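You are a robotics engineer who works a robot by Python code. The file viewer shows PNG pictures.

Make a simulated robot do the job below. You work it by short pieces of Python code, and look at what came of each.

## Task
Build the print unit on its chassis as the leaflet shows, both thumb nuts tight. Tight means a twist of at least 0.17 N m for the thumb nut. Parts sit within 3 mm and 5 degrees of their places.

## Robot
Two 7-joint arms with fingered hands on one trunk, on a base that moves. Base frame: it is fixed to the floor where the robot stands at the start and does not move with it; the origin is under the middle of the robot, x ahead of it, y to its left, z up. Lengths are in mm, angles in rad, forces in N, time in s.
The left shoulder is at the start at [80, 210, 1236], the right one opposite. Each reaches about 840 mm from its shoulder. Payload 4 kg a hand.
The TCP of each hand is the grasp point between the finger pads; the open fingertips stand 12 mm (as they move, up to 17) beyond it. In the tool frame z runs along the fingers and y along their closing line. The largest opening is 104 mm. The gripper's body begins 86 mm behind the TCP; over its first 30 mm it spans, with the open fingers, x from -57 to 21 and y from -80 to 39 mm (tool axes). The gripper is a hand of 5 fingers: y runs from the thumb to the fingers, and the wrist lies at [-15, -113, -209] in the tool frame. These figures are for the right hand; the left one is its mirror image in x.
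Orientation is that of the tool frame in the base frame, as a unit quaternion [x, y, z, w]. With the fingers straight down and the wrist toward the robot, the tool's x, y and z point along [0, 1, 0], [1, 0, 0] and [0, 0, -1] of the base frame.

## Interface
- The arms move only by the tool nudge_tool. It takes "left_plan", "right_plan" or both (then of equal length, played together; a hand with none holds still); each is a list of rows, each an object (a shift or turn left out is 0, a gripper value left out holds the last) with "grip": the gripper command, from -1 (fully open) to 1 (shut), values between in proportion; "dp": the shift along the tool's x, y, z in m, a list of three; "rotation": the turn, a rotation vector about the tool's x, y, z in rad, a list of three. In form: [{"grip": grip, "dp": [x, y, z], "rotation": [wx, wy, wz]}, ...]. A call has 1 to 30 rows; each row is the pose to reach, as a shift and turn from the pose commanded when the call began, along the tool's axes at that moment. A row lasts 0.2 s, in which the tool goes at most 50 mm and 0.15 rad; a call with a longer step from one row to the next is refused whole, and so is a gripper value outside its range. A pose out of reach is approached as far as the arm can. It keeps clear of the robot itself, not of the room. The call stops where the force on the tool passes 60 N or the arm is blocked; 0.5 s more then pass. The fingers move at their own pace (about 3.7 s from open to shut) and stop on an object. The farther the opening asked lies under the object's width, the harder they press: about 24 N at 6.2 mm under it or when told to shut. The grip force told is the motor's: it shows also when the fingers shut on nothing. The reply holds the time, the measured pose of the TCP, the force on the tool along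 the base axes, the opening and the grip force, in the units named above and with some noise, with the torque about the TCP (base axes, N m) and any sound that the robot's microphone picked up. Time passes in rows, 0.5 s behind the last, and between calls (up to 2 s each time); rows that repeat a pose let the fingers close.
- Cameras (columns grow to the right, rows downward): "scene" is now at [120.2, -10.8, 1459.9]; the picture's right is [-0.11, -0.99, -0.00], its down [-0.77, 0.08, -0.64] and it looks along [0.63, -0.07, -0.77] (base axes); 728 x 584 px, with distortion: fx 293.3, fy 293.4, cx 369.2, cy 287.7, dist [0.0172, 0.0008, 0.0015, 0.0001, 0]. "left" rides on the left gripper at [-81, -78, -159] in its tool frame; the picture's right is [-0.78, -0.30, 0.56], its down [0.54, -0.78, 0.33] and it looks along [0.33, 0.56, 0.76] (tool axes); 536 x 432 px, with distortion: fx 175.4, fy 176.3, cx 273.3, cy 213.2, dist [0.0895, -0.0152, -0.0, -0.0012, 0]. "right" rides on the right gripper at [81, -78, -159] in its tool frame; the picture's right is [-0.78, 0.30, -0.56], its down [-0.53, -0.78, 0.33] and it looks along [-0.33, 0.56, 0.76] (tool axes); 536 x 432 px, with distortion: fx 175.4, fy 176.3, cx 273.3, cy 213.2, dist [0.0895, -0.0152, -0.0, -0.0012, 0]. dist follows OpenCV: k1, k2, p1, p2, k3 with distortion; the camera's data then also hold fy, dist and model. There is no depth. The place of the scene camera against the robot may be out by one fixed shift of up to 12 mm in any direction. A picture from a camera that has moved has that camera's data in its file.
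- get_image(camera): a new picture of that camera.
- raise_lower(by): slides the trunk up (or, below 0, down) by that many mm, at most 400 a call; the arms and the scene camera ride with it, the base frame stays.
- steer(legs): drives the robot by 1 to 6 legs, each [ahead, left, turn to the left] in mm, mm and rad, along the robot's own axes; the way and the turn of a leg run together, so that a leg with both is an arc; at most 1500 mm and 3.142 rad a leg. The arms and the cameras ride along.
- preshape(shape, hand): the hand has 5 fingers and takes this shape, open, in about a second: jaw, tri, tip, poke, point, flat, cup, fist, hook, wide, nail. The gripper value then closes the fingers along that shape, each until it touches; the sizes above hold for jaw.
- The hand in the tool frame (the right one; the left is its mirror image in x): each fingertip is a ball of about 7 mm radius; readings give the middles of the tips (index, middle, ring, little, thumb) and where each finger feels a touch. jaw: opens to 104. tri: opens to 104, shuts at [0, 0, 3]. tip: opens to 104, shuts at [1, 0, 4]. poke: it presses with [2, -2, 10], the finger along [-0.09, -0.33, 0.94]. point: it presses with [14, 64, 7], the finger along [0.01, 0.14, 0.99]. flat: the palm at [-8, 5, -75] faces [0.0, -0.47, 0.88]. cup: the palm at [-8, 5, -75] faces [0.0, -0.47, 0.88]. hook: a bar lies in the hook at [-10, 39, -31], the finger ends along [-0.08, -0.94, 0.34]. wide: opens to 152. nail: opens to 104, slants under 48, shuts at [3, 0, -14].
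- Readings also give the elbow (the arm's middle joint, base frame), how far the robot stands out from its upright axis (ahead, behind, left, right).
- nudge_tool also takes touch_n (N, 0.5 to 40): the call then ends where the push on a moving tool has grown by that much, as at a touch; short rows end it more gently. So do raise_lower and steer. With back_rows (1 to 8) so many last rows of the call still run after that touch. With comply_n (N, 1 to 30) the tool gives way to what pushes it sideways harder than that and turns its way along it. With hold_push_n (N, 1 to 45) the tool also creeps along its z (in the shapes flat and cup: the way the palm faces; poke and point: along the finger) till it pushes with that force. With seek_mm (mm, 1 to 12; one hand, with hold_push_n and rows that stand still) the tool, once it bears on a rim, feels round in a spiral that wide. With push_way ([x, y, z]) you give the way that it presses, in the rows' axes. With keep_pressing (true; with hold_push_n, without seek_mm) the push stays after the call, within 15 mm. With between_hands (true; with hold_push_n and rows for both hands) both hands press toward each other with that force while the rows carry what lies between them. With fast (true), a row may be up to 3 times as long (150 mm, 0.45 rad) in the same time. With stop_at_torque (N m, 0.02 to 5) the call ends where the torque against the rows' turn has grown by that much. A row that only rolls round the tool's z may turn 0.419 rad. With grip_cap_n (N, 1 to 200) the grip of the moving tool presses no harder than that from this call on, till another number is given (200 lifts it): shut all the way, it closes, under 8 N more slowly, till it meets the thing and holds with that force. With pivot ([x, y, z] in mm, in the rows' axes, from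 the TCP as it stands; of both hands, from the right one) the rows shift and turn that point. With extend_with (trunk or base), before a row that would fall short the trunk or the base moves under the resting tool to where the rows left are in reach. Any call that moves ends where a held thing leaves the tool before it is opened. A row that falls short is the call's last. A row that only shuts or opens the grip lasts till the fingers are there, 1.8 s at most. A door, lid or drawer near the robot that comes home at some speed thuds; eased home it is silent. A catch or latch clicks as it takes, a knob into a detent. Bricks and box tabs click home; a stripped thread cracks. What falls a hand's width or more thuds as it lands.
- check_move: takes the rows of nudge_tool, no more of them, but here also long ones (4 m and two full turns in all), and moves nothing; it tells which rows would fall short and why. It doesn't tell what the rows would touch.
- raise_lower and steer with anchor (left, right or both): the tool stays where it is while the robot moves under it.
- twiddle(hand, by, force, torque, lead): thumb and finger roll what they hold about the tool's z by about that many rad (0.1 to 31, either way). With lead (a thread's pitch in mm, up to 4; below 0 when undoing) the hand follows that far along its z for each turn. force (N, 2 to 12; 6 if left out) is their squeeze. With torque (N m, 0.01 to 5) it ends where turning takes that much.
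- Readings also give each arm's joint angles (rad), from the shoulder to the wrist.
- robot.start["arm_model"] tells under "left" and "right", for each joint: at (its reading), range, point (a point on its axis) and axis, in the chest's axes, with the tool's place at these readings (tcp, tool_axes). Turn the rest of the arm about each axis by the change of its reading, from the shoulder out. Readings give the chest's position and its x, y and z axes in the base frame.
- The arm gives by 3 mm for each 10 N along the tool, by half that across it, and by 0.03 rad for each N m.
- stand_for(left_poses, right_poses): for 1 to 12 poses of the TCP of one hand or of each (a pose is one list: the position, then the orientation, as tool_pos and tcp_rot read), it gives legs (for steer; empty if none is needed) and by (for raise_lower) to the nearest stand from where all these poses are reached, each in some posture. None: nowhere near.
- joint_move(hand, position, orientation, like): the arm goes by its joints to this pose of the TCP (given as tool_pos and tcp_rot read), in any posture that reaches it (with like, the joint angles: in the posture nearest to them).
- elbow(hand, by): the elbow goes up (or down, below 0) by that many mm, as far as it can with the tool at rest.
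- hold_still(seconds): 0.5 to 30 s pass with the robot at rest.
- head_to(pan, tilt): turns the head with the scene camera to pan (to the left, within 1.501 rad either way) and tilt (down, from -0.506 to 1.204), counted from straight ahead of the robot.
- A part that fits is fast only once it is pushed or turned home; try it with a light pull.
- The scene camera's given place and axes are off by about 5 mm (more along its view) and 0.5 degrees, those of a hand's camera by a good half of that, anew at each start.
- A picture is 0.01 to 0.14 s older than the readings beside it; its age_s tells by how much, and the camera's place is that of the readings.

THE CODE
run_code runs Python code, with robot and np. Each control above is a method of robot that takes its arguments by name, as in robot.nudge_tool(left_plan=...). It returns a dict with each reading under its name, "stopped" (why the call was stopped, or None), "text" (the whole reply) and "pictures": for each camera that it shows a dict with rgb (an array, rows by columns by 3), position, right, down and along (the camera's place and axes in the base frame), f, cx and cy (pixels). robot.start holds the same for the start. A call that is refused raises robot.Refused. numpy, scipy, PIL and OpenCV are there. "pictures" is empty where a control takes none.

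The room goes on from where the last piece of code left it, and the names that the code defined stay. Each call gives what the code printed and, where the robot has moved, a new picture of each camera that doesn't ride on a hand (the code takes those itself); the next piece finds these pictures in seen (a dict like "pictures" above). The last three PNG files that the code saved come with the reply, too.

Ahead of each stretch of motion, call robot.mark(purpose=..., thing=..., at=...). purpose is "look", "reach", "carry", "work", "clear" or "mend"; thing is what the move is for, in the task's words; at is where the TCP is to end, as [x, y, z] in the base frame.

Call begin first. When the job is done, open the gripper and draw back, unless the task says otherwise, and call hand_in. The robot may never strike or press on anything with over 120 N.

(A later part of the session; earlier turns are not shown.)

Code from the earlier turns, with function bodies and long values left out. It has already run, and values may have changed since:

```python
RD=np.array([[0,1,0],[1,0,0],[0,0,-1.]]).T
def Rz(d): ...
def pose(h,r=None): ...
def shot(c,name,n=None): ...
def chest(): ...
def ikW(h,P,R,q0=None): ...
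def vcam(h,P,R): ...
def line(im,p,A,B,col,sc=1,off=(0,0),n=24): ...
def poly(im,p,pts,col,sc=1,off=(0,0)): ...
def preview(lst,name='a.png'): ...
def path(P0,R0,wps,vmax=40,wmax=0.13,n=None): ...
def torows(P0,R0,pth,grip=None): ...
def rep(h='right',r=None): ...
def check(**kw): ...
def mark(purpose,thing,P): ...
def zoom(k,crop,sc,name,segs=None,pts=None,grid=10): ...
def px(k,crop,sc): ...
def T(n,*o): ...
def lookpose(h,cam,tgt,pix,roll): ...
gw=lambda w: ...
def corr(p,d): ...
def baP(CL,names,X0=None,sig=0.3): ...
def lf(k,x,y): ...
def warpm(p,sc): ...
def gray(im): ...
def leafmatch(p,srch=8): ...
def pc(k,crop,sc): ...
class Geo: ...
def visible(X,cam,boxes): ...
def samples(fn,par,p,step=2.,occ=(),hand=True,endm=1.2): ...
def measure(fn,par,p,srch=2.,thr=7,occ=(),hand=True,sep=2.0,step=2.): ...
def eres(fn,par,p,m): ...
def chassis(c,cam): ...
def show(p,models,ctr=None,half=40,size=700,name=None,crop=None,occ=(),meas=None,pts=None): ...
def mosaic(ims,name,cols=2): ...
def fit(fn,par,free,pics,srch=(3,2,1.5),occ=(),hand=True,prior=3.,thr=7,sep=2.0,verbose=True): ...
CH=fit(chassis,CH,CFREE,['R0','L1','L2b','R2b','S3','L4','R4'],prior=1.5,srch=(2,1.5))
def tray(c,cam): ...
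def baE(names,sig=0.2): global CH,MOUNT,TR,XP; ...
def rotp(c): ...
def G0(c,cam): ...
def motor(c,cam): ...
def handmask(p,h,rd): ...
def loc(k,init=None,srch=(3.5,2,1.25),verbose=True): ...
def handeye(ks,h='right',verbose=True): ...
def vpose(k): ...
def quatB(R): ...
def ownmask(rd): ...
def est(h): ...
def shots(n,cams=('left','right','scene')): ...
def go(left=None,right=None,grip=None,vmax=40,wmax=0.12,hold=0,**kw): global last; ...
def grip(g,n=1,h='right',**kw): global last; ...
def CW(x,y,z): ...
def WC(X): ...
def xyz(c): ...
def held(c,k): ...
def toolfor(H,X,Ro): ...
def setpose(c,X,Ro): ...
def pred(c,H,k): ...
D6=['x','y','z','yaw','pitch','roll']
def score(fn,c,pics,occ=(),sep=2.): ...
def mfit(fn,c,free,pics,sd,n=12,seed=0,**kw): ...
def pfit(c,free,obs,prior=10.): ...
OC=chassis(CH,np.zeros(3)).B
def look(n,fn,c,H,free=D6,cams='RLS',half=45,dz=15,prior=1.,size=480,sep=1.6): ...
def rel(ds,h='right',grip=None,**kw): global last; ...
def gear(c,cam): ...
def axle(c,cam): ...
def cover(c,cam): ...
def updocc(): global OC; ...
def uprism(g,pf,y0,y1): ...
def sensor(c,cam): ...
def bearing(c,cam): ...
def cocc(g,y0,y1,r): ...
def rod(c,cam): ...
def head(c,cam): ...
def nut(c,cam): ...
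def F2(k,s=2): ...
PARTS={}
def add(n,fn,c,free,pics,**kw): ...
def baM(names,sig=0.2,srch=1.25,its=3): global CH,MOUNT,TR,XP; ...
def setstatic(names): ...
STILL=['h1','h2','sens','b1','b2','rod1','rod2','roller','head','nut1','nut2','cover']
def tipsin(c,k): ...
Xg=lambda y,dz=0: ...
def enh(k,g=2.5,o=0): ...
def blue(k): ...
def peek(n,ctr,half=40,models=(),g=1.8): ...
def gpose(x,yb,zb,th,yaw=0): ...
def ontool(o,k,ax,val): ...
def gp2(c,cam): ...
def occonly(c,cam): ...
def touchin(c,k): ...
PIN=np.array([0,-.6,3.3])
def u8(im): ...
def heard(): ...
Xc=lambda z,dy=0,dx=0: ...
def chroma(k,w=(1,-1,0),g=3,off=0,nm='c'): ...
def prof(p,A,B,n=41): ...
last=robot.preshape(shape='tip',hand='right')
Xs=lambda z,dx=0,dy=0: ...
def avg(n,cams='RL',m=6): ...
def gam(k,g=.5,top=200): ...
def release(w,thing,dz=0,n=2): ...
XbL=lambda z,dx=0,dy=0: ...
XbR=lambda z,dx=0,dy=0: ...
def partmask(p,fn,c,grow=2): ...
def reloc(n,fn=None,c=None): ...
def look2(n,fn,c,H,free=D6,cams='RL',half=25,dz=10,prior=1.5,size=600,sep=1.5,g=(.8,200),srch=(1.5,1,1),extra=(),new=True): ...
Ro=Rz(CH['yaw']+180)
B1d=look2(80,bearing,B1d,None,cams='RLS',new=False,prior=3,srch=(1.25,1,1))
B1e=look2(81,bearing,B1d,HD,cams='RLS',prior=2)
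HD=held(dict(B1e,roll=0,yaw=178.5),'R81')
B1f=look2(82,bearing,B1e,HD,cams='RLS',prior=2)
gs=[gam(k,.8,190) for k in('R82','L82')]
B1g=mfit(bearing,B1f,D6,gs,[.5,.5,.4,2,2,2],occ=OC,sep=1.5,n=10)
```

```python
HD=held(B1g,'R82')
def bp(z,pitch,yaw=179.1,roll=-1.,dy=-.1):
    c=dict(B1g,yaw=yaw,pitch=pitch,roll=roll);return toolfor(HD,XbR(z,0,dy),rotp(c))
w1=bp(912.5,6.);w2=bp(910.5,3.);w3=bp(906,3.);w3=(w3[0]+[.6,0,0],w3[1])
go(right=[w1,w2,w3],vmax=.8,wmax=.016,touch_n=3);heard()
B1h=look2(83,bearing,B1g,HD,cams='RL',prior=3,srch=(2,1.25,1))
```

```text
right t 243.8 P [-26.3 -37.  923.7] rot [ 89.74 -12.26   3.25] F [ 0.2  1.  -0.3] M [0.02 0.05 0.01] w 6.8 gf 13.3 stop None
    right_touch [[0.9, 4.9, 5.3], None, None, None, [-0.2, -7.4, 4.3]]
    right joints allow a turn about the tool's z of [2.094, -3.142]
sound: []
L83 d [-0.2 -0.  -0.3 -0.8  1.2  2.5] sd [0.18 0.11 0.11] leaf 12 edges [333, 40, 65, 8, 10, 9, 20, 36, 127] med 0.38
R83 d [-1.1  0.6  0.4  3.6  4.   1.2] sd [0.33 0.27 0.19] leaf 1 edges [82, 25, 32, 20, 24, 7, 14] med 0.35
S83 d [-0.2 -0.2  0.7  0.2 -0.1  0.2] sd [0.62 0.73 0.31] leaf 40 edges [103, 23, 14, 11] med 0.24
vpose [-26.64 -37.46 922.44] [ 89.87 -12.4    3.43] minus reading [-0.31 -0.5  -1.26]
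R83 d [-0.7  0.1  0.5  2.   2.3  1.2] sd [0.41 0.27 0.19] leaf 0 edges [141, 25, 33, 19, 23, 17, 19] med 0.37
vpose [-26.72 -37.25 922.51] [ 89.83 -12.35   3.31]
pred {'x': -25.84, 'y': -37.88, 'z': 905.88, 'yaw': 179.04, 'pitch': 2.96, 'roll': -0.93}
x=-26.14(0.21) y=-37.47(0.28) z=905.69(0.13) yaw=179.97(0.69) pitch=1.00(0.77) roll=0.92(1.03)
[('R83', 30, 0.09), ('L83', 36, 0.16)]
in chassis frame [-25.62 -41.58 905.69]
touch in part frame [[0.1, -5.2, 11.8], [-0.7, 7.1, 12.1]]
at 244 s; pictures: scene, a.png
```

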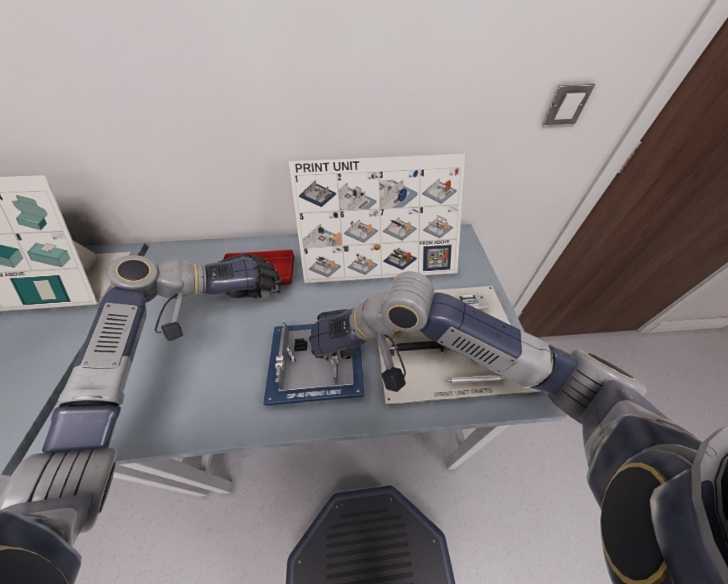

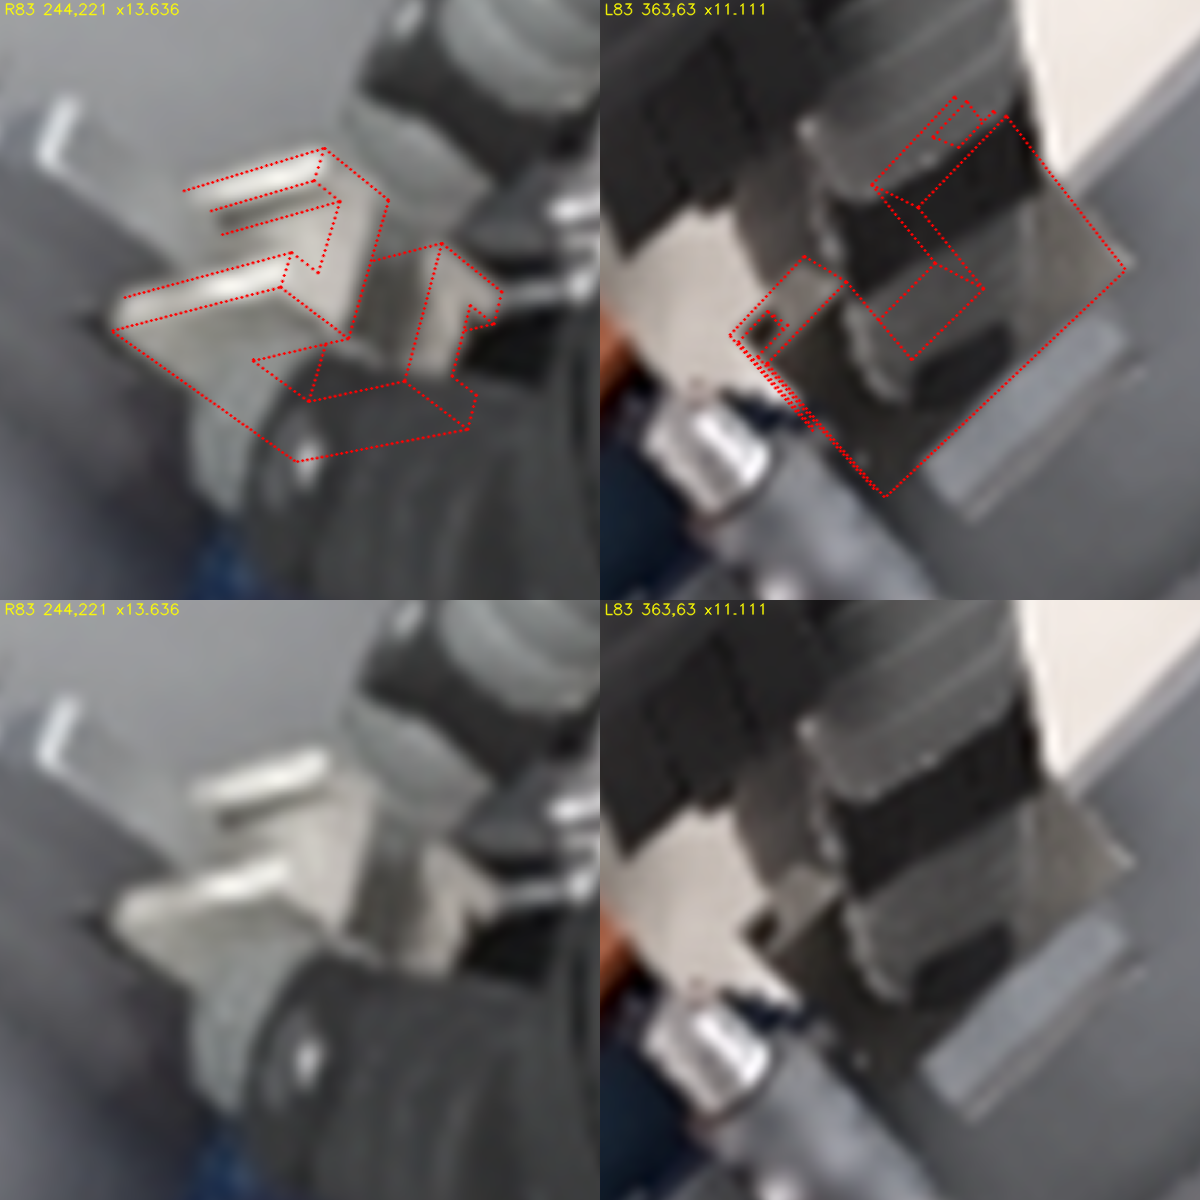

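```python
rel([[-.06*i,.03*i,-1.2*i] for i in range(1,10)],touch_n=4);heard()
HD=held(B1h,'R83')
B1i=look2(84,bearing,B1h,HD,cams='RL',prior=2,half=35)
t=last['right_touch']
if B1i['z']<896.3 and not any(t[1:4]):
    mark('work','bearing',est('right')[0]+[0,0,-1])
    rel([[0,0,-.8*i] for i in range(1,10)],touch_n=12);heard()
    B1j=look2(85,bearing,B1i,None,cams='RL',prior=2,half=35)
```

```text
right t 246.1 P [-27.6 -37.6 914.2] rot [ 89.75 -12.37   3.27] F [ 0.6 -1.7  1. ] M [-0.01 -0.    0.  ] w 6.8 gf 13.0 stop None
    right_touch [[1.0, 5.9, 4.7], None, None, None, [-0.6, -7.7, 3.5]]
    right joints allow a turn about the tool's z of [2.269, -3.142]
sound: []
L84 d [-0.3 -0.1 -0.4 -0.7  1.3  2.4] sd [0.18 0.12 0.12] leaf 12 edges [303, 39, 65, 8, 10, 9, 19, 23, 127] med 0.42
R84 d [-0.2  0.8  1.1  1.3  3.4  1.4] sd [0.39 0.3  0.19] leaf 0 edges [78, 25, 34, 15, 18, 17, 11] med 0.42
S84 d [-0.1 -0.1  0.6  0.2 -0.2  0.1] sd [0.62 0.73 0.31] leaf 40 edges [100, 23, 7, 8, 11] med 0.2
vpose [-26.69 -36.81 912.34] [ 89.85 -12.41   3.41] minus reading [ 0.88  0.83 -1.86]
R84 d [0.  0.3 1.  0.6 2.7 1.3] sd [0.38 0.25 0.18] leaf 0 edges [152, 25, 33, 17, 19, 23, 15] med 0.39
vpose [-26.89 -36.67 912.51] [ 89.83 -12.39   3.35]
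pred {'x': -26.3, 'y': -36.87, 'z': 895.69, 'yaw': 179.97, 'pitch': 1.04, 'roll': 0.88}
x=-26.97(0.33) y=-37.11(0.29) z=895.94(0.19) yaw=180.60(0.78) pitch=-1.70(1.18) roll=1.46(1.11)
[('R84', 23, 0.13), ('L84', 31, 0.22)]
in chassis frame [-26.46 -41.24 895.94]
touch in part frame [[0.2, -6.3, 12.3], [-0.9, 7.4, 12.7]]
right t 248.5 P [-27.5 -37.5 913.9] rot [ 89.91 -12.53   3.67] F [-0.6 -1.4  3.2] M [-0.02  0.    0.  ] w 7.9 gf 13.0 stop stopped in row 9 (right hand): the force on the tool changed by as much as was asked; the commanded pose now lies on the row's line, as far along as the tool got
    right_touch [[0.6, 4.2, 4.6], None, None, None, [0.2, -8.0, 3.5]]
    right joints allow a turn about the tool's z of [2.269, -3.142]
    stopped in row 9 (right hand) the force on the tool changed by as much as was asked; the commanded pose now lies on the row's line, as far along as the tool got
sound: []
L85 d [-0.2  0.2  0.  -0.6  1.4  2. ] sd [0.18 0.12 0.11] leaf 12 edges [314, 39, 64, 8, 10, 9, 20, 21, 128] med 0.42
R85 d [-1.8  0.8  0.8  3.9  2.2  0.9] sd [0.4  0.3  0.18] leaf 0 edges [81, 25, 34, 15, 17, 18, 13] med 0.46
S85 d [-0.2 -0.2  1.   0.1 -0.1  0.2] sd [0.62 0.73 0.31] leaf 40 edges [106, 23, 7, 9, 11] med 0.21
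vpose [-27.14 -36.51 911.86] [ 89.84 -12.54   3.72] minus reading [ 0.37  1.   -2.04]
R85 d [-1.6  0.2  0.8  2.6  1.3  0.9] sd [0.36 0.29 0.19] leaf 0 edges [149, 24, 35, 15, 18, 26, 18] med 0.43
vpose [-27.34 -36.33 912.  ] [ 89.8  -12.52   3.63]
pred {'x': -26.97, 'y': -37.11, 'z': 895.94, 'yaw': 180.6, 'pitch': -1.7, 'roll': 1.46}
x=-26.75(0.27) y=-36.87(0.32) z=895.63(0.19) yaw=179.28(0.87) pitch=-1.03(0.96) roll=1.64(1.09)
[('R85', 17, 0.19), ('L85', 38, 0.11)]
in chassis frame [-26.25 -40.99 895.63]
touch in part frame [[0.4, -4.7, 12.2], [0.2, 7.6, 12.2]]
at 248 s; pictures: scene, a.png
```

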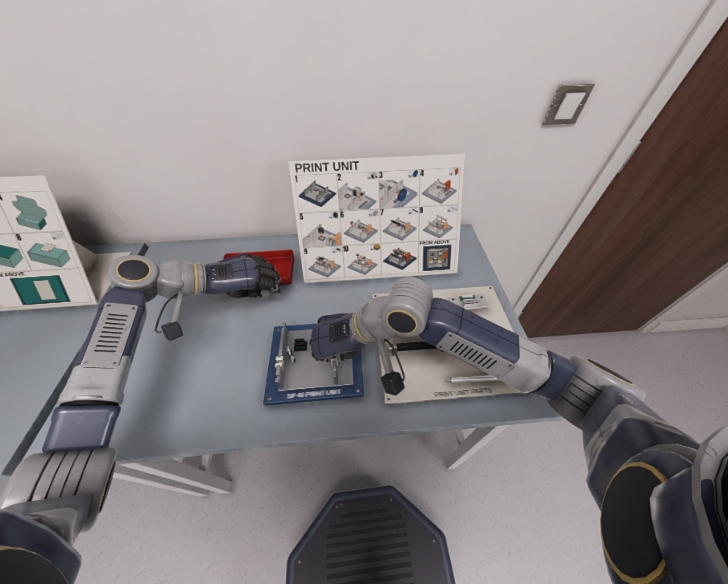

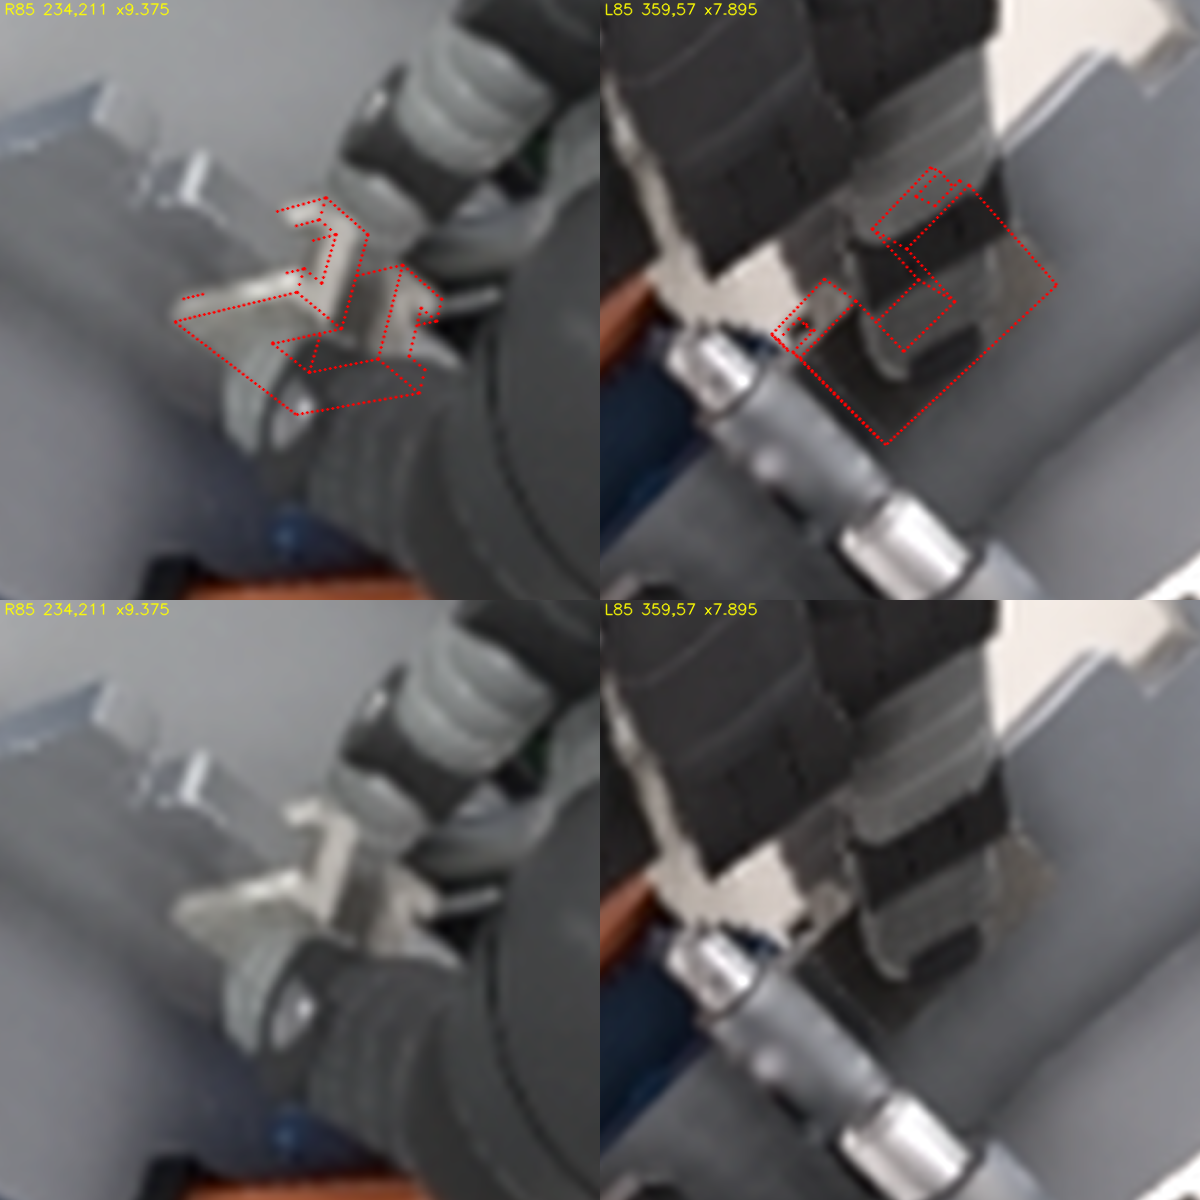

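```python
for k in('roller','rod1','rod2'): print(k,{a:round(float(b),2) for a,b in PARTS[k][1].items()})
RL=PARTS['roller'][1]
ks=['R85','R61','R69','R62','S56','L56']
mosaic([show(enh(k,1.2),[(rod,RL)],xyz(RL)+[0,-10,0],75,533,occ=OC) for k in ks],'a.png',3)
```

```text
roller {'x': -4.13, 'y': -217.52, 'z': 885.33, 'yaw': -0.74, 'l': 95.03, 'r': 8.37, 'r2': 2.88, 'L1': 64.91, 'L2': 67.0, 'gt': 8.0, 'gr': 14.0}
rod1 {'x': 9.02, 'y': -331.57, 'z': 870.69, 'yaw': -86.16, 'l': 101.12, 'r': 5.95, 'r2': 2.12, 'L1': 60.06, 'L2': 60.21}
rod2 {'x': -83.36, 'y': -322.1, 'z': 871.99, 'yaw': -2.61, 'l': 100.48, 'r': 5.99, 'r2': 2.37, 'L1': 59.7, 'L2': 59.72}
at 248 s; pictures: a.png
```

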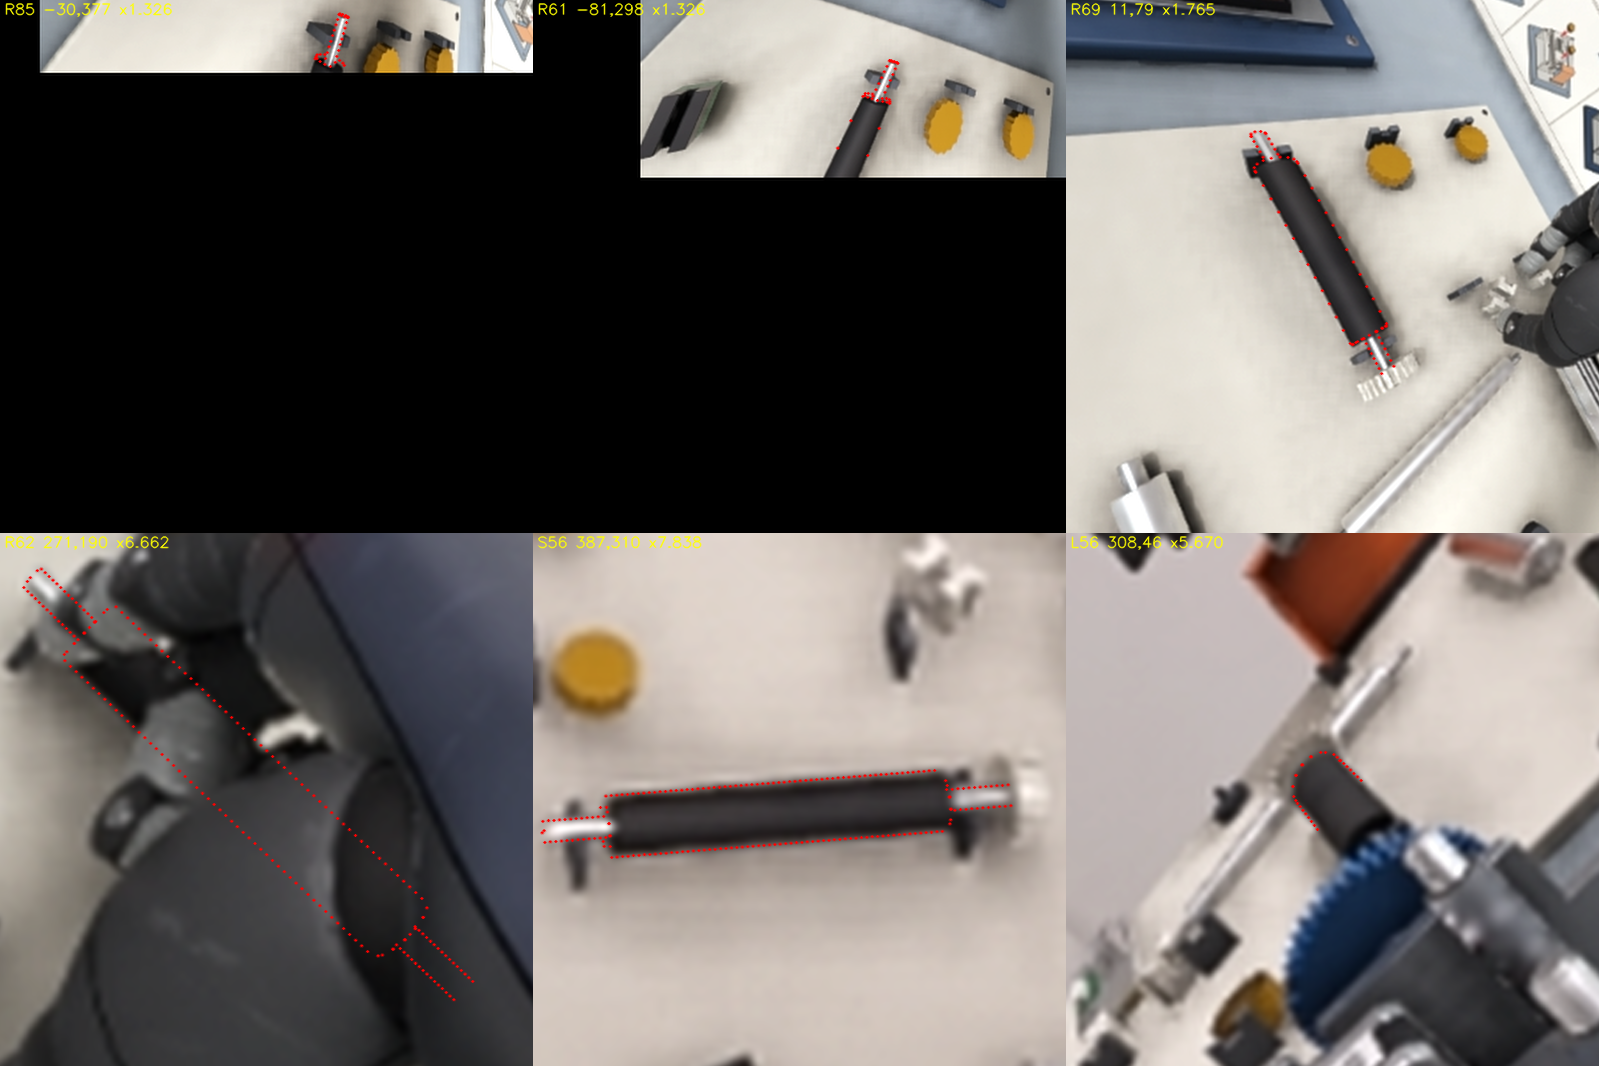

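```python
PARTS['b1']=(bearing,B1j,D6);STILL.remove('roller');setstatic(STILL)
Rr=Rz(RL['yaw'])@RD;Pg=xyz(RL)+[0,-3,-.3]-Rr@PIN
release(22,'bearing',dz=.6)
assert not any(last.get('right_touch') or [])
P0,R0=est('right')
mark('reach','roller',Pg)
go(right=[(P0+[-1,0,22],R0),(P0+[-12,-30,45],Rz(-10)@R0),(Pg+[-5,30,65],Rz(15)@Rr),(Pg+[0,0,30],Rr)],vmax=22,wmax=.13)
assert last['stopped'] is None
last=robot.preshape(shape='tri',hand='right');rep()
shots(86);reloc(86)
RL2=fit(rod,RL,['x','y','z','yaw','l','r','r2','L1'],['R86','R69','S56','R70','R61'],srch=(2,1.5,1),occ=OC,prior=1.)
B1k=fit(bearing,B1j,D6,['R86','L86','S86'],srch=(1.5,1,1),occ=OC,prior=1.5);print(WC(xyz(B1k)))
mosaic([show(enh(k,1.2),[(rod,RL2)],xyz(RL),75,533,occ=OC) for k in('R86','S86')]+[show(gam(k,.8,200),[(bearing,B1k)],xyz(B1k),30,533,occ=OC) for k in('R86','L86')],'a.png',2)
```

```text
right t 251.1 P [-28.5 -36.2 914. ] rot [ 89.91 -12.53   3.67] F [-1.1 -0.4 -0.6] M [-0.02 -0.01  0.  ] w 21.3 gf 0.0 stop None
    right_mean force [-0.11, 0.18, -0.46]
    right joints allow a turn about the tool's z of [2.269, -3.142]
right t 254.5 P [  -2.5 -220.8  918. ] rot [-0.85  0.17 -0.44] F [-1.  -0.4 -0.8] M [-0.05  0.    0.01] w 21.3 gf 0.1 stop None
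    right joints allow a turn about the tool's z of [0.698, -4.014]
right t 255.4 P [  -2.5 -220.3  917.6] rot [-0.69  0.33 -0.47] F [-0.5 -0.4  0.3] M [-0.02  0.02 -0.01] w 100.9 gf 0.2 stop None
L86 d [-0.3  0.1 -0.3 -0.6  1.5  2.3] sd [0.17 0.1  0.11] leaf 12 edges [330, 58, 65, 8, 10, 7, 20, 47, 128] med 0.42
R86 d [-0.9  0.5 -0.2 -0.9  0.7  0.2] sd [0.13 0.11 0.06] leaf 17 edges [198, 52, 112, 29, 27, 112] med 0.35
S86 d [-0.5 -0.   0.5  0.3  0.3  0.4] sd [0.58 0.71 0.3 ] leaf 40 edges [161, 42, 29, 23, 21, 11] med 0.27
vpose [  -3.88 -219.57  918.3 ] [-0.7   0.3  -0.48] minus reading [-1.38  0.75  0.7 ]
R86 d [-0.9  0.5 -0.2 -0.9  0.7  0.3] sd [0.13 0.11 0.06] leaf 17 edges [192, 53, 111, 28, 27, 112] med 0.34
vpose [  -3.89 -219.58  918.29] [-0.7   0.29 -0.48]
x=-4.05(0.05) y=-218.78(0.10) z=884.94(0.21) yaw=-0.71(0.04) l=95.13(0.20) r=8.41(0.03) r2=2.92(0.04) L1=66.03(0.14)
[('R86', 50, 0.08), ('R69', 87, 0.07), ('S56', 53, 0.16), ('R70', 84, 0.08), ('R61', 45, 0.12)]
x=-27.33(0.10) y=-37.07(0.13) z=895.35(0.10) yaw=179.25(0.33) pitch=0.84(0.40) roll=0.06(0.37)
[('R86', 117, 0.17), ('L86', 56, 0.16), ('S86', 6, 0.39)]
[-26.817 -41.205 895.348]
at 255 s; pictures: scene, a.png
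```

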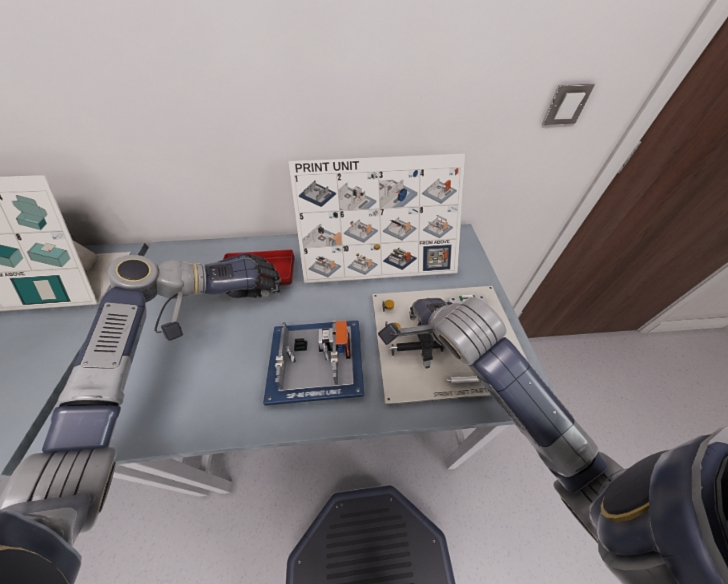

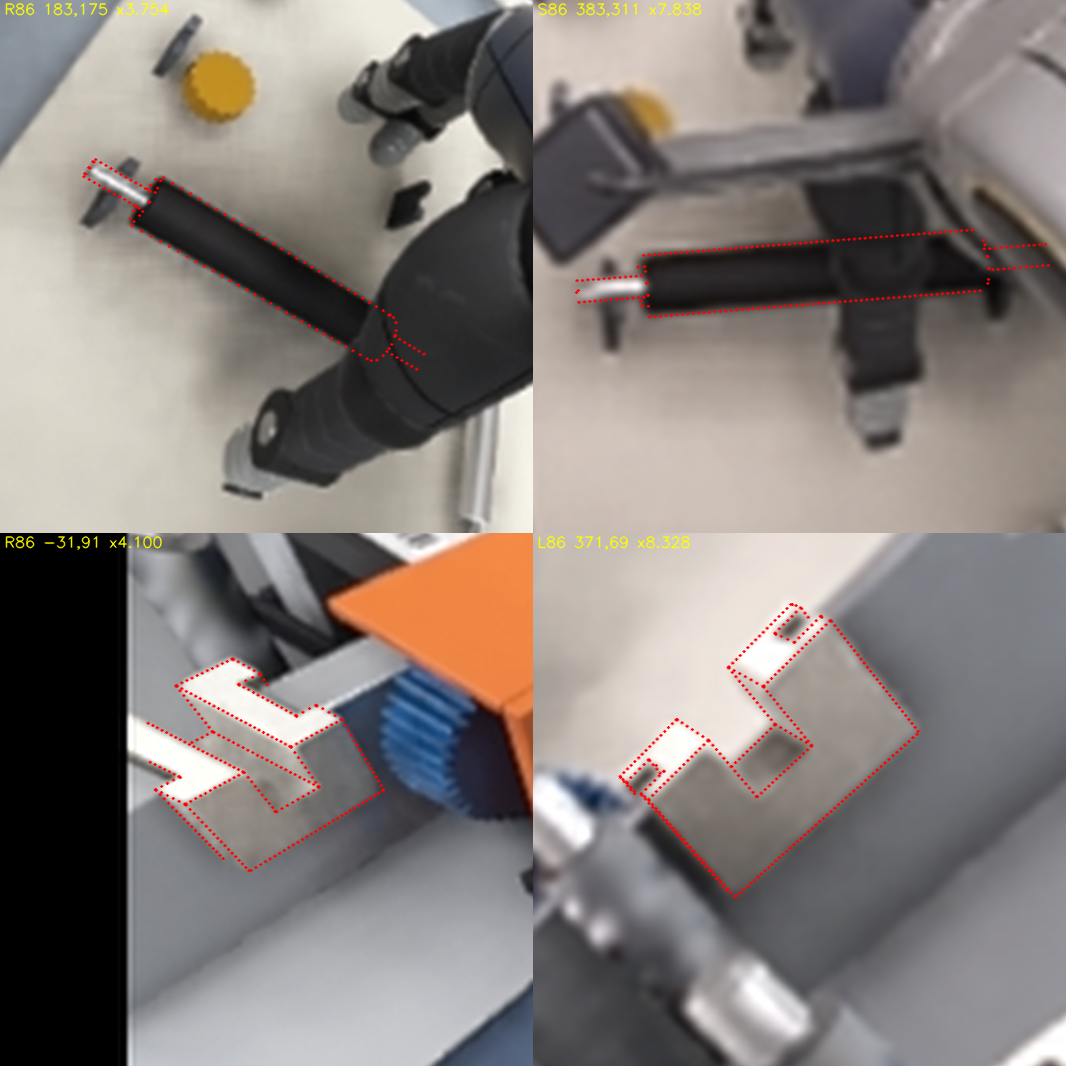

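```python
PARTS['b1']=(bearing,B1k,D6);STILL.append('b1');setstatic(STILL)
PIN3=np.array([0,-1.,3.4])
Pg=xyz(RL2)+[0,-3,.4]-Rr@PIN3
go(right=[(Pg,Rr)],vmax=3.2,grip=gw(28),hold=1,grip_cap_n=10)
assert last['stopped'] is None
shots(87);tipsin(RL2,'R87')
P,R=est('right');d=Pg-P;print('d',d)
assert np.abs(d).max()<3
if np.abs(d[[0,2]]).max()>.8: rel([d,d])
grip(1,2)
RL3=look2(88,rod,dict(RL2,roll=0),None,free=['x','y','z','yaw','roll'],cams='RS',half=70,dz=0,prior=dict(x=1,y=1,z=.4,yaw=1,roll=.5))
```

```text
right t 257.9 P [  -2.9 -223.3  890.4] rot [-0.69  0.25  0.04] F [ 0.3 -0.4 -0.6] M [0.01 0.01 0.  ] w 29.2 gf 0.1 stop None
    right joints allow a turn about the tool's z of [0.873, -4.014]
L87 d [-0.3  0.  -0.2 -0.5  1.5  2.2] sd [0.17 0.09 0.11] leaf 12 edges [313, 55, 65, 8, 11, 9, 19, 44, 125, 57] med 0.41
R87 d [-0.  -0.4  1.1 -0.7  2.   0. ] sd [0.11 0.1  0.05] leaf 14 edges [104, 52, 116, 29, 27, 148, 54] med 0.43
S87 d [-0.3 -0.   0.5  0.2  0.1  0.3] sd [0.55 0.66 0.28] leaf 40 edges [159, 52, 29, 1, 19, 23, 21, 11, 6] med 0.23
vpose [  -2.68 -223.47  889.75] [-0.68  0.36  0.02] minus reading [ 0.22 -0.22 -0.65]
tips in part frame [[22.3, 4.4, 0.2], [-20.8, -4.1, 1.7]]
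d [-0.373  1.676 -1.017]
right t 258.4 P [  -2.2 -221.4  888.4] rot [-0.69  0.25  0.04] F [ 0.   0.2 -0.2] M [ 0.01 -0.04 -0.01] w 29.2 gf 0.0 stop None
    right joints allow a turn about the tool's z of [0.873, -4.014]
right t 260.1 P [  -2.4 -221.5  888.2] rot [-0.69  0.25  0.04] F [-1.3 -0.5  0.7] M [-0.01  0.02 -0.02] w 9.6 gf 10.1 stop None
    right_mean force [-0.28, 0.26, 0.16]
    right_touch [[7.8, 6.4, 2.4], [-7.7, 7.1, 2.2], None, None, [-0.8, -8.0, 1.7]]
    right joints allow a turn about the tool's z of [0.873, -4.014]
[8.3, 12.3, 3.8] [-0.1, -14.1, 2.9]
L88 d [-0.2  0.1 -0.2 -0.4  1.4  2.3] sd [0.17 0.09 0.11] leaf 12 edges [316, 56, 65, 8, 10, 9, 21, 36, 126, 56] med 0.4
R88 d [-0.4 -0.1  0.1  0.6 -0.4 -1.2] sd [0.1  0.1  0.05] leaf 14 edges [117, 52, 127, 28, 27, 146, 65] med 0.44
S88 d [-0.3 -0.1  0.6  0.2  0.1  0.3] sd [0.55 0.66 0.28] leaf 40 edges [161, 52, 29, 1, 19, 23, 5, 21, 11, 6] med 0.25
vpose [  -3.6  -220.83  887.83] [-0.69  0.39  0.03] minus reading [-1.21  0.63 -0.37]
R88 d [-0.4 -0.   0.2  0.8 -0.3 -1.1] sd [0.1  0.1  0.05] leaf 14 edges [116, 52, 127, 27, 27, 139, 66] med 0.43
vpose [  -3.61 -220.83  887.8 ] [-0.69  0.38  0.04]
pred {'x': -4.05, 'y': -218.78, 'z': 884.94, 'yaw': -0.71, 'pitch': 0.0, 'roll': 0.0}
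x=-3.24(0.25) y=-218.88(0.20) z=884.97(0.39) yaw=-1.03(0.34) roll=-0.14(0.53)
[('R88', 44, 0.1), ('S88', 36, 0.26)]
in chassis frame [  -0.52 -222.71  884.97]
touch in part frame [[6.0, 5.9, 0.4], [6.8, -9.6, 0.5], [-8.3, -2.8, 1.2]]
at 260 s; pictures: scene, a.png
```

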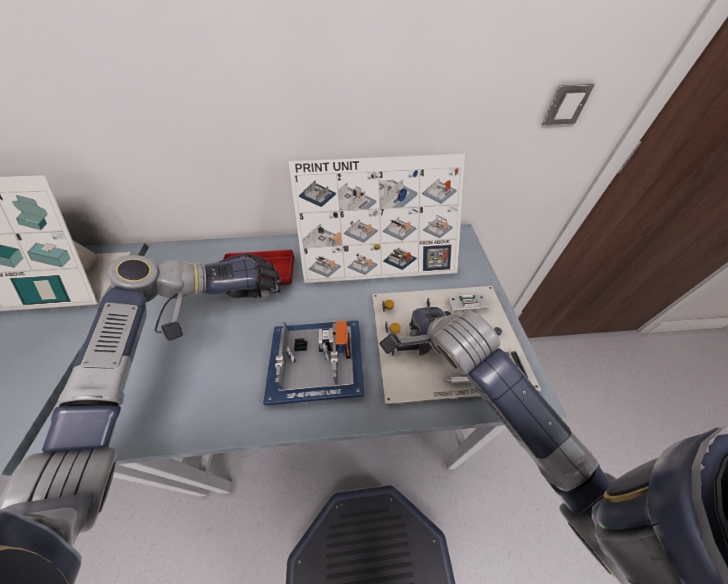

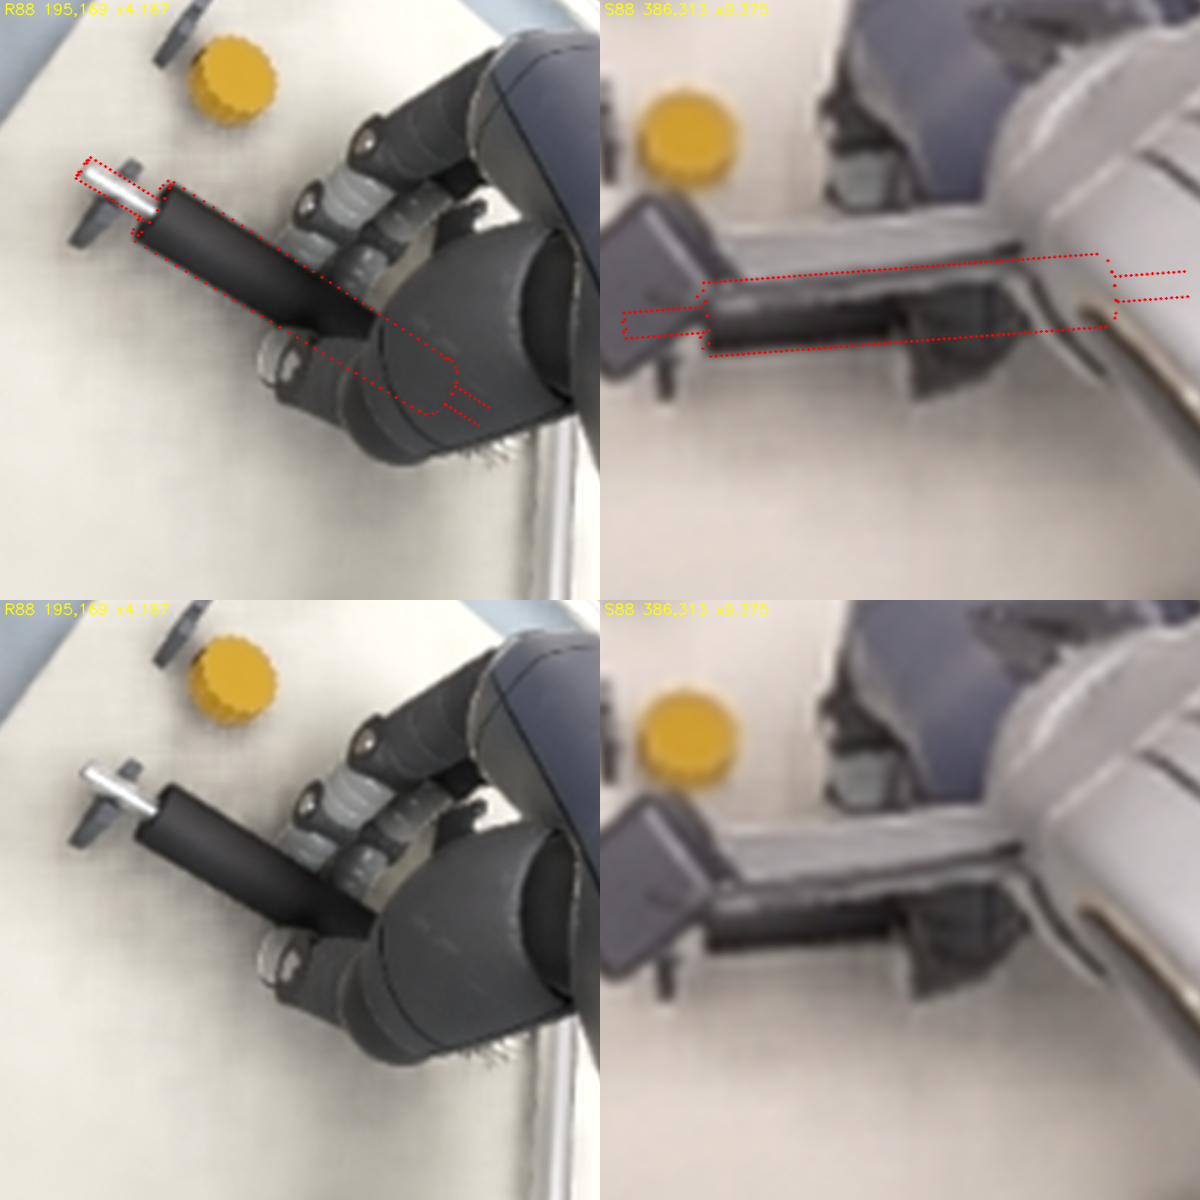

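```python
HD=held(dict(RL3,z=886.5,x=-3.8),'R88');Ro=Rz(CH['yaw'])
Xr=lambda z,dx=0,dy=0:CW(-26.75+dx,13.95+dy,z)
P0,R0=est('right')
mark('carry','roller',toolfor(HD,Xr(907.3),Ro)[0])
rel([[0,0,3],[0,0,8],[0,0,15],[0,0,22]])
t=last['right_touch'];assert last['stopped'] is None and t[0] and t[1] and t[4] and t[0][2]+t[1][2]+t[4][2]>3 and last['right_width']>7.5,t
wps=[(P0+[-12,10,52],R0),toolfor(HD,CW(-45,-120,950),Ro),toolfor(HD,CW(-42,5,948),Ro),toolfor(HD,Xr(935,-3),Ro),toolfor(HD,Xr(924),Ro)]
go(right=wps,vmax=18,hold=1)
RL4=look2(89,rod,RL3,HD,free=['x','y','z','yaw','roll'],cams='RL',half=70,dz=0,prior=3,srch=(3,2,1.25),size=700)
```

```text
right t 262.0 P [  -3.6 -222.6  909.4] rot [-0.69  0.25  0.04] F [ 0.3 -0.2 -0.3] M [-0.01  0.02  0.  ] w 9.6 gf 10.0 stop None
    right_touch [[8.1, 7.4, 3.3], [-8.1, 6.8, 2.7], None, None, [0.5, -9.2, 1.8]]
    right joints allow a turn about the tool's z of [0.698, -4.014]
right t 266.1 P [-24.2  16.9 926.7] rot [-0.28 -0.2   0.28] F [ 0.9  0.2 -1.3] M [-0.    0.03  0.03] w 9.6 gf 9.6 stop None
    right_touch [[7.6, 7.3, 3.1], [-8.1, 7.0, 1.5], None, None, [0.2, -8.7, 1.6]]
    right joints allow a turn about the tool's z of [0.349, -4.189]
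L89 d [-0.2 -0.2  0.1 -2.9  0.5  0.1] sd [0.19 0.12 0.11] leaf 12 edges [236, 36, 63, 8, 7, 19, 11, 122, 3] med 0.37
R89 d [-0.8  0.8  0.2 -1.1  2.6  0.2] sd [0.18 0.17 0.18] leaf 32 edges [144, 22, 24] med 0.3
S89 d [-0.5 -0.3  0.6  0.   0.3  0.7] sd [0.75 0.74 0.37] leaf 40 edges [3, 43, 3, 4, 22, 23, 17, 8] med 0.18
vpose [-24.93  17.66 924.9 ] [-0.33 -0.03  0.17] minus reading [-0.78  0.75 -1.8 ]
R89 d [-0.8  0.6  0.2 -1.5  2.6  0.2] sd [0.18 0.18 0.18] leaf 32 edges [140, 21, 2, 11] med 0.23
vpose [-24.83  17.66 924.98] [-0.34 -0.01  0.17]
pred {'x': -25.03, 'y': 19.61, 'z': 923.68, 'yaw': -0.68, 'pitch': -0.39, 'roll': -0.01}
x=-25.16(0.05) y=19.44(0.12) z=923.65(0.14) yaw=0.02(0.07) roll=0.44(0.15)
[('R89', 43, 0.19), ('L89', 76, 0.21)]
in chassis frame [-25.34  15.33 923.65]
touch in part frame [[7.7, 5.8, -1.8], [7.3, -9.9, -0.2], [-8.4, -1.5, -0.2]]
at 266 s; pictures: scene, a.png
```

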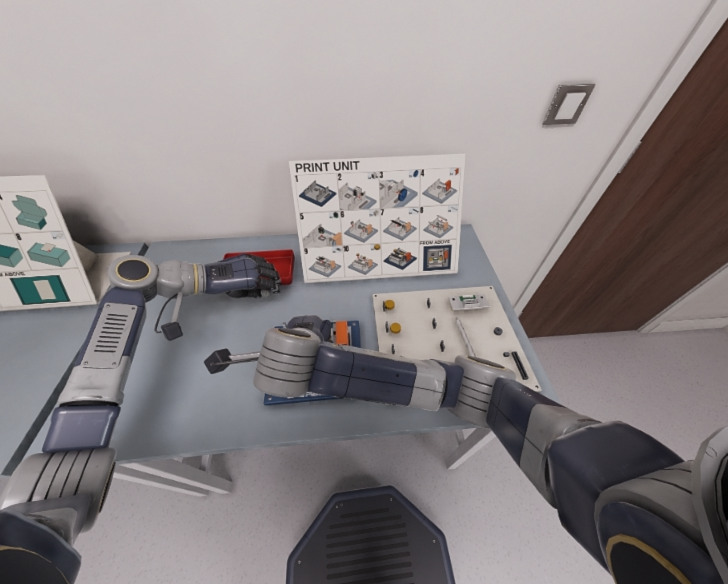

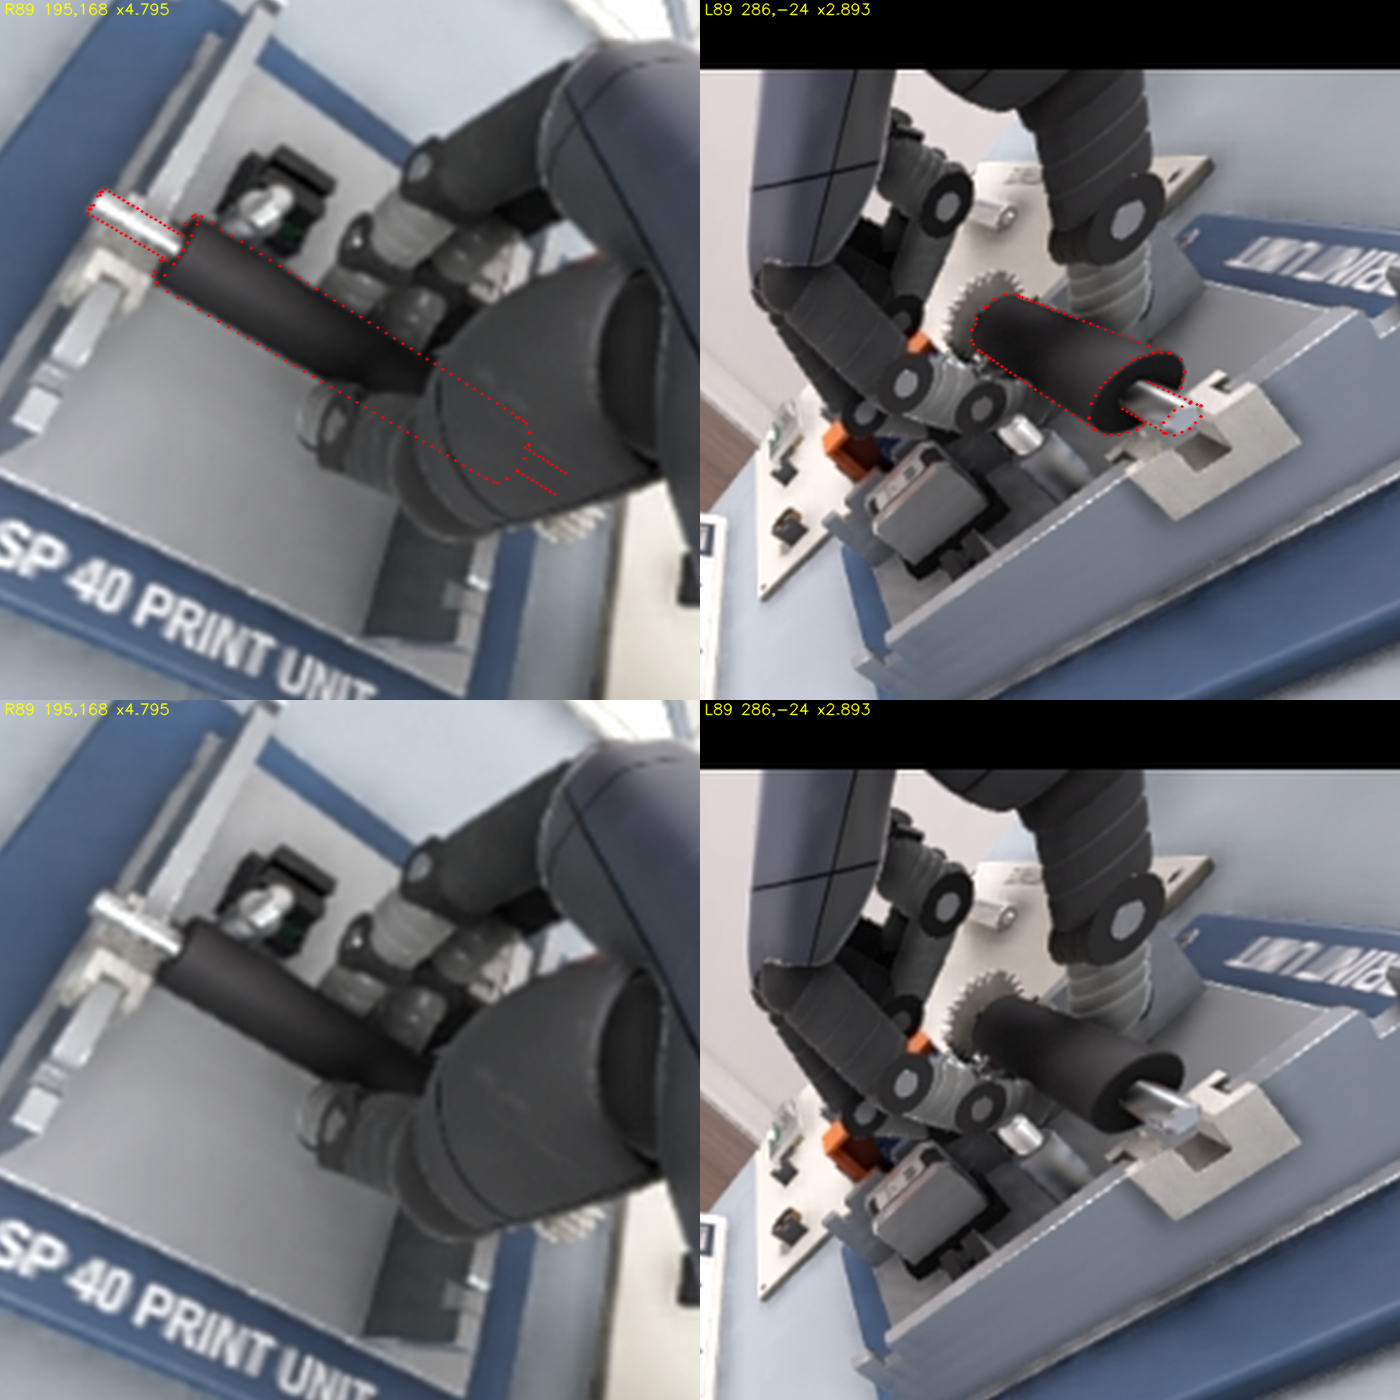

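```python
HD=held(dict(RL4,pitch=0),'R89')
go(right=[toolfor(HD,Xr(923.7),Ro),toolfor(HD,Xr(920),Ro)],vmax=1.5,wmax=.02,hold=1,touch_n=3)
RL5=look2(90,rod,RL4,HD,free=['x','y','z','yaw','roll'],cams='RL',half=70,dz=0,prior=2,size=700)
```

```text
right t 267.4 P [-26.8  14.5 922.1] rot [-1.1   0.04 -0.25] F [-0.   0.1 -0.2] M [-0.01 -0.01 -0.05] w 9.1 gf 10.5 stop None
    right_touch [[9.3, 8.0, 2.7], [-8.3, 8.9, 1.9], None, None, [0.6, -8.7, 1.6]]
    right joints allow a turn about the tool's z of [0.175, -4.189]
L90 d [-0.2 -0.1 -0.1 -2.9  0.3  0.3] sd [0.18 0.14 0.12] leaf 12 edges [231, 34, 62, 8, 2, 7, 19, 14, 125, 1] med 0.41
R90 d [-1.1 -0.6  0.8 -0.   0.7  0.2] sd [0.17 0.17 0.18] leaf 33 edges [148, 21, 29] med 0.26
S90 d [-0.4 -0.1  0.4  0.2  0.1  0.7] sd [0.71 0.73 0.37] leaf 40 edges [11, 43, 3, 4, 22, 23, 18, 12] med 0.18
vpose [-27.53  15.8  921.49] [-1.18  0.11 -0.34] minus reading [-0.74  1.26 -0.61]
R90 d [-1.1 -0.6  0.9  0.   0.9  0.2] sd [0.18 0.17 0.18] leaf 33 edges [153, 20, 1, 13] med 0.22
vpose [-27.49  15.78 921.41] [-1.18  0.1  -0.36]
pred {'x': -27.8, 'y': 17.54, 'z': 920.07, 'yaw': -0.82, 'pitch': 0.11, 'roll': -0.08}
x=-28.08(0.07) y=17.84(0.14) z=919.39(0.16) yaw=-1.92(0.08) roll=-0.20(0.16)
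[('R90', 38, 0.21), ('L90', 48, 0.21)]
in chassis frame [-28.24  13.69 919.39]
touch in part frame [[8.5, 7.3, -0.7], [9.7, -10.2, 0.1], [-8.1, -1.6, 0.4]]
at 267 s; pictures: scene, a.png
```

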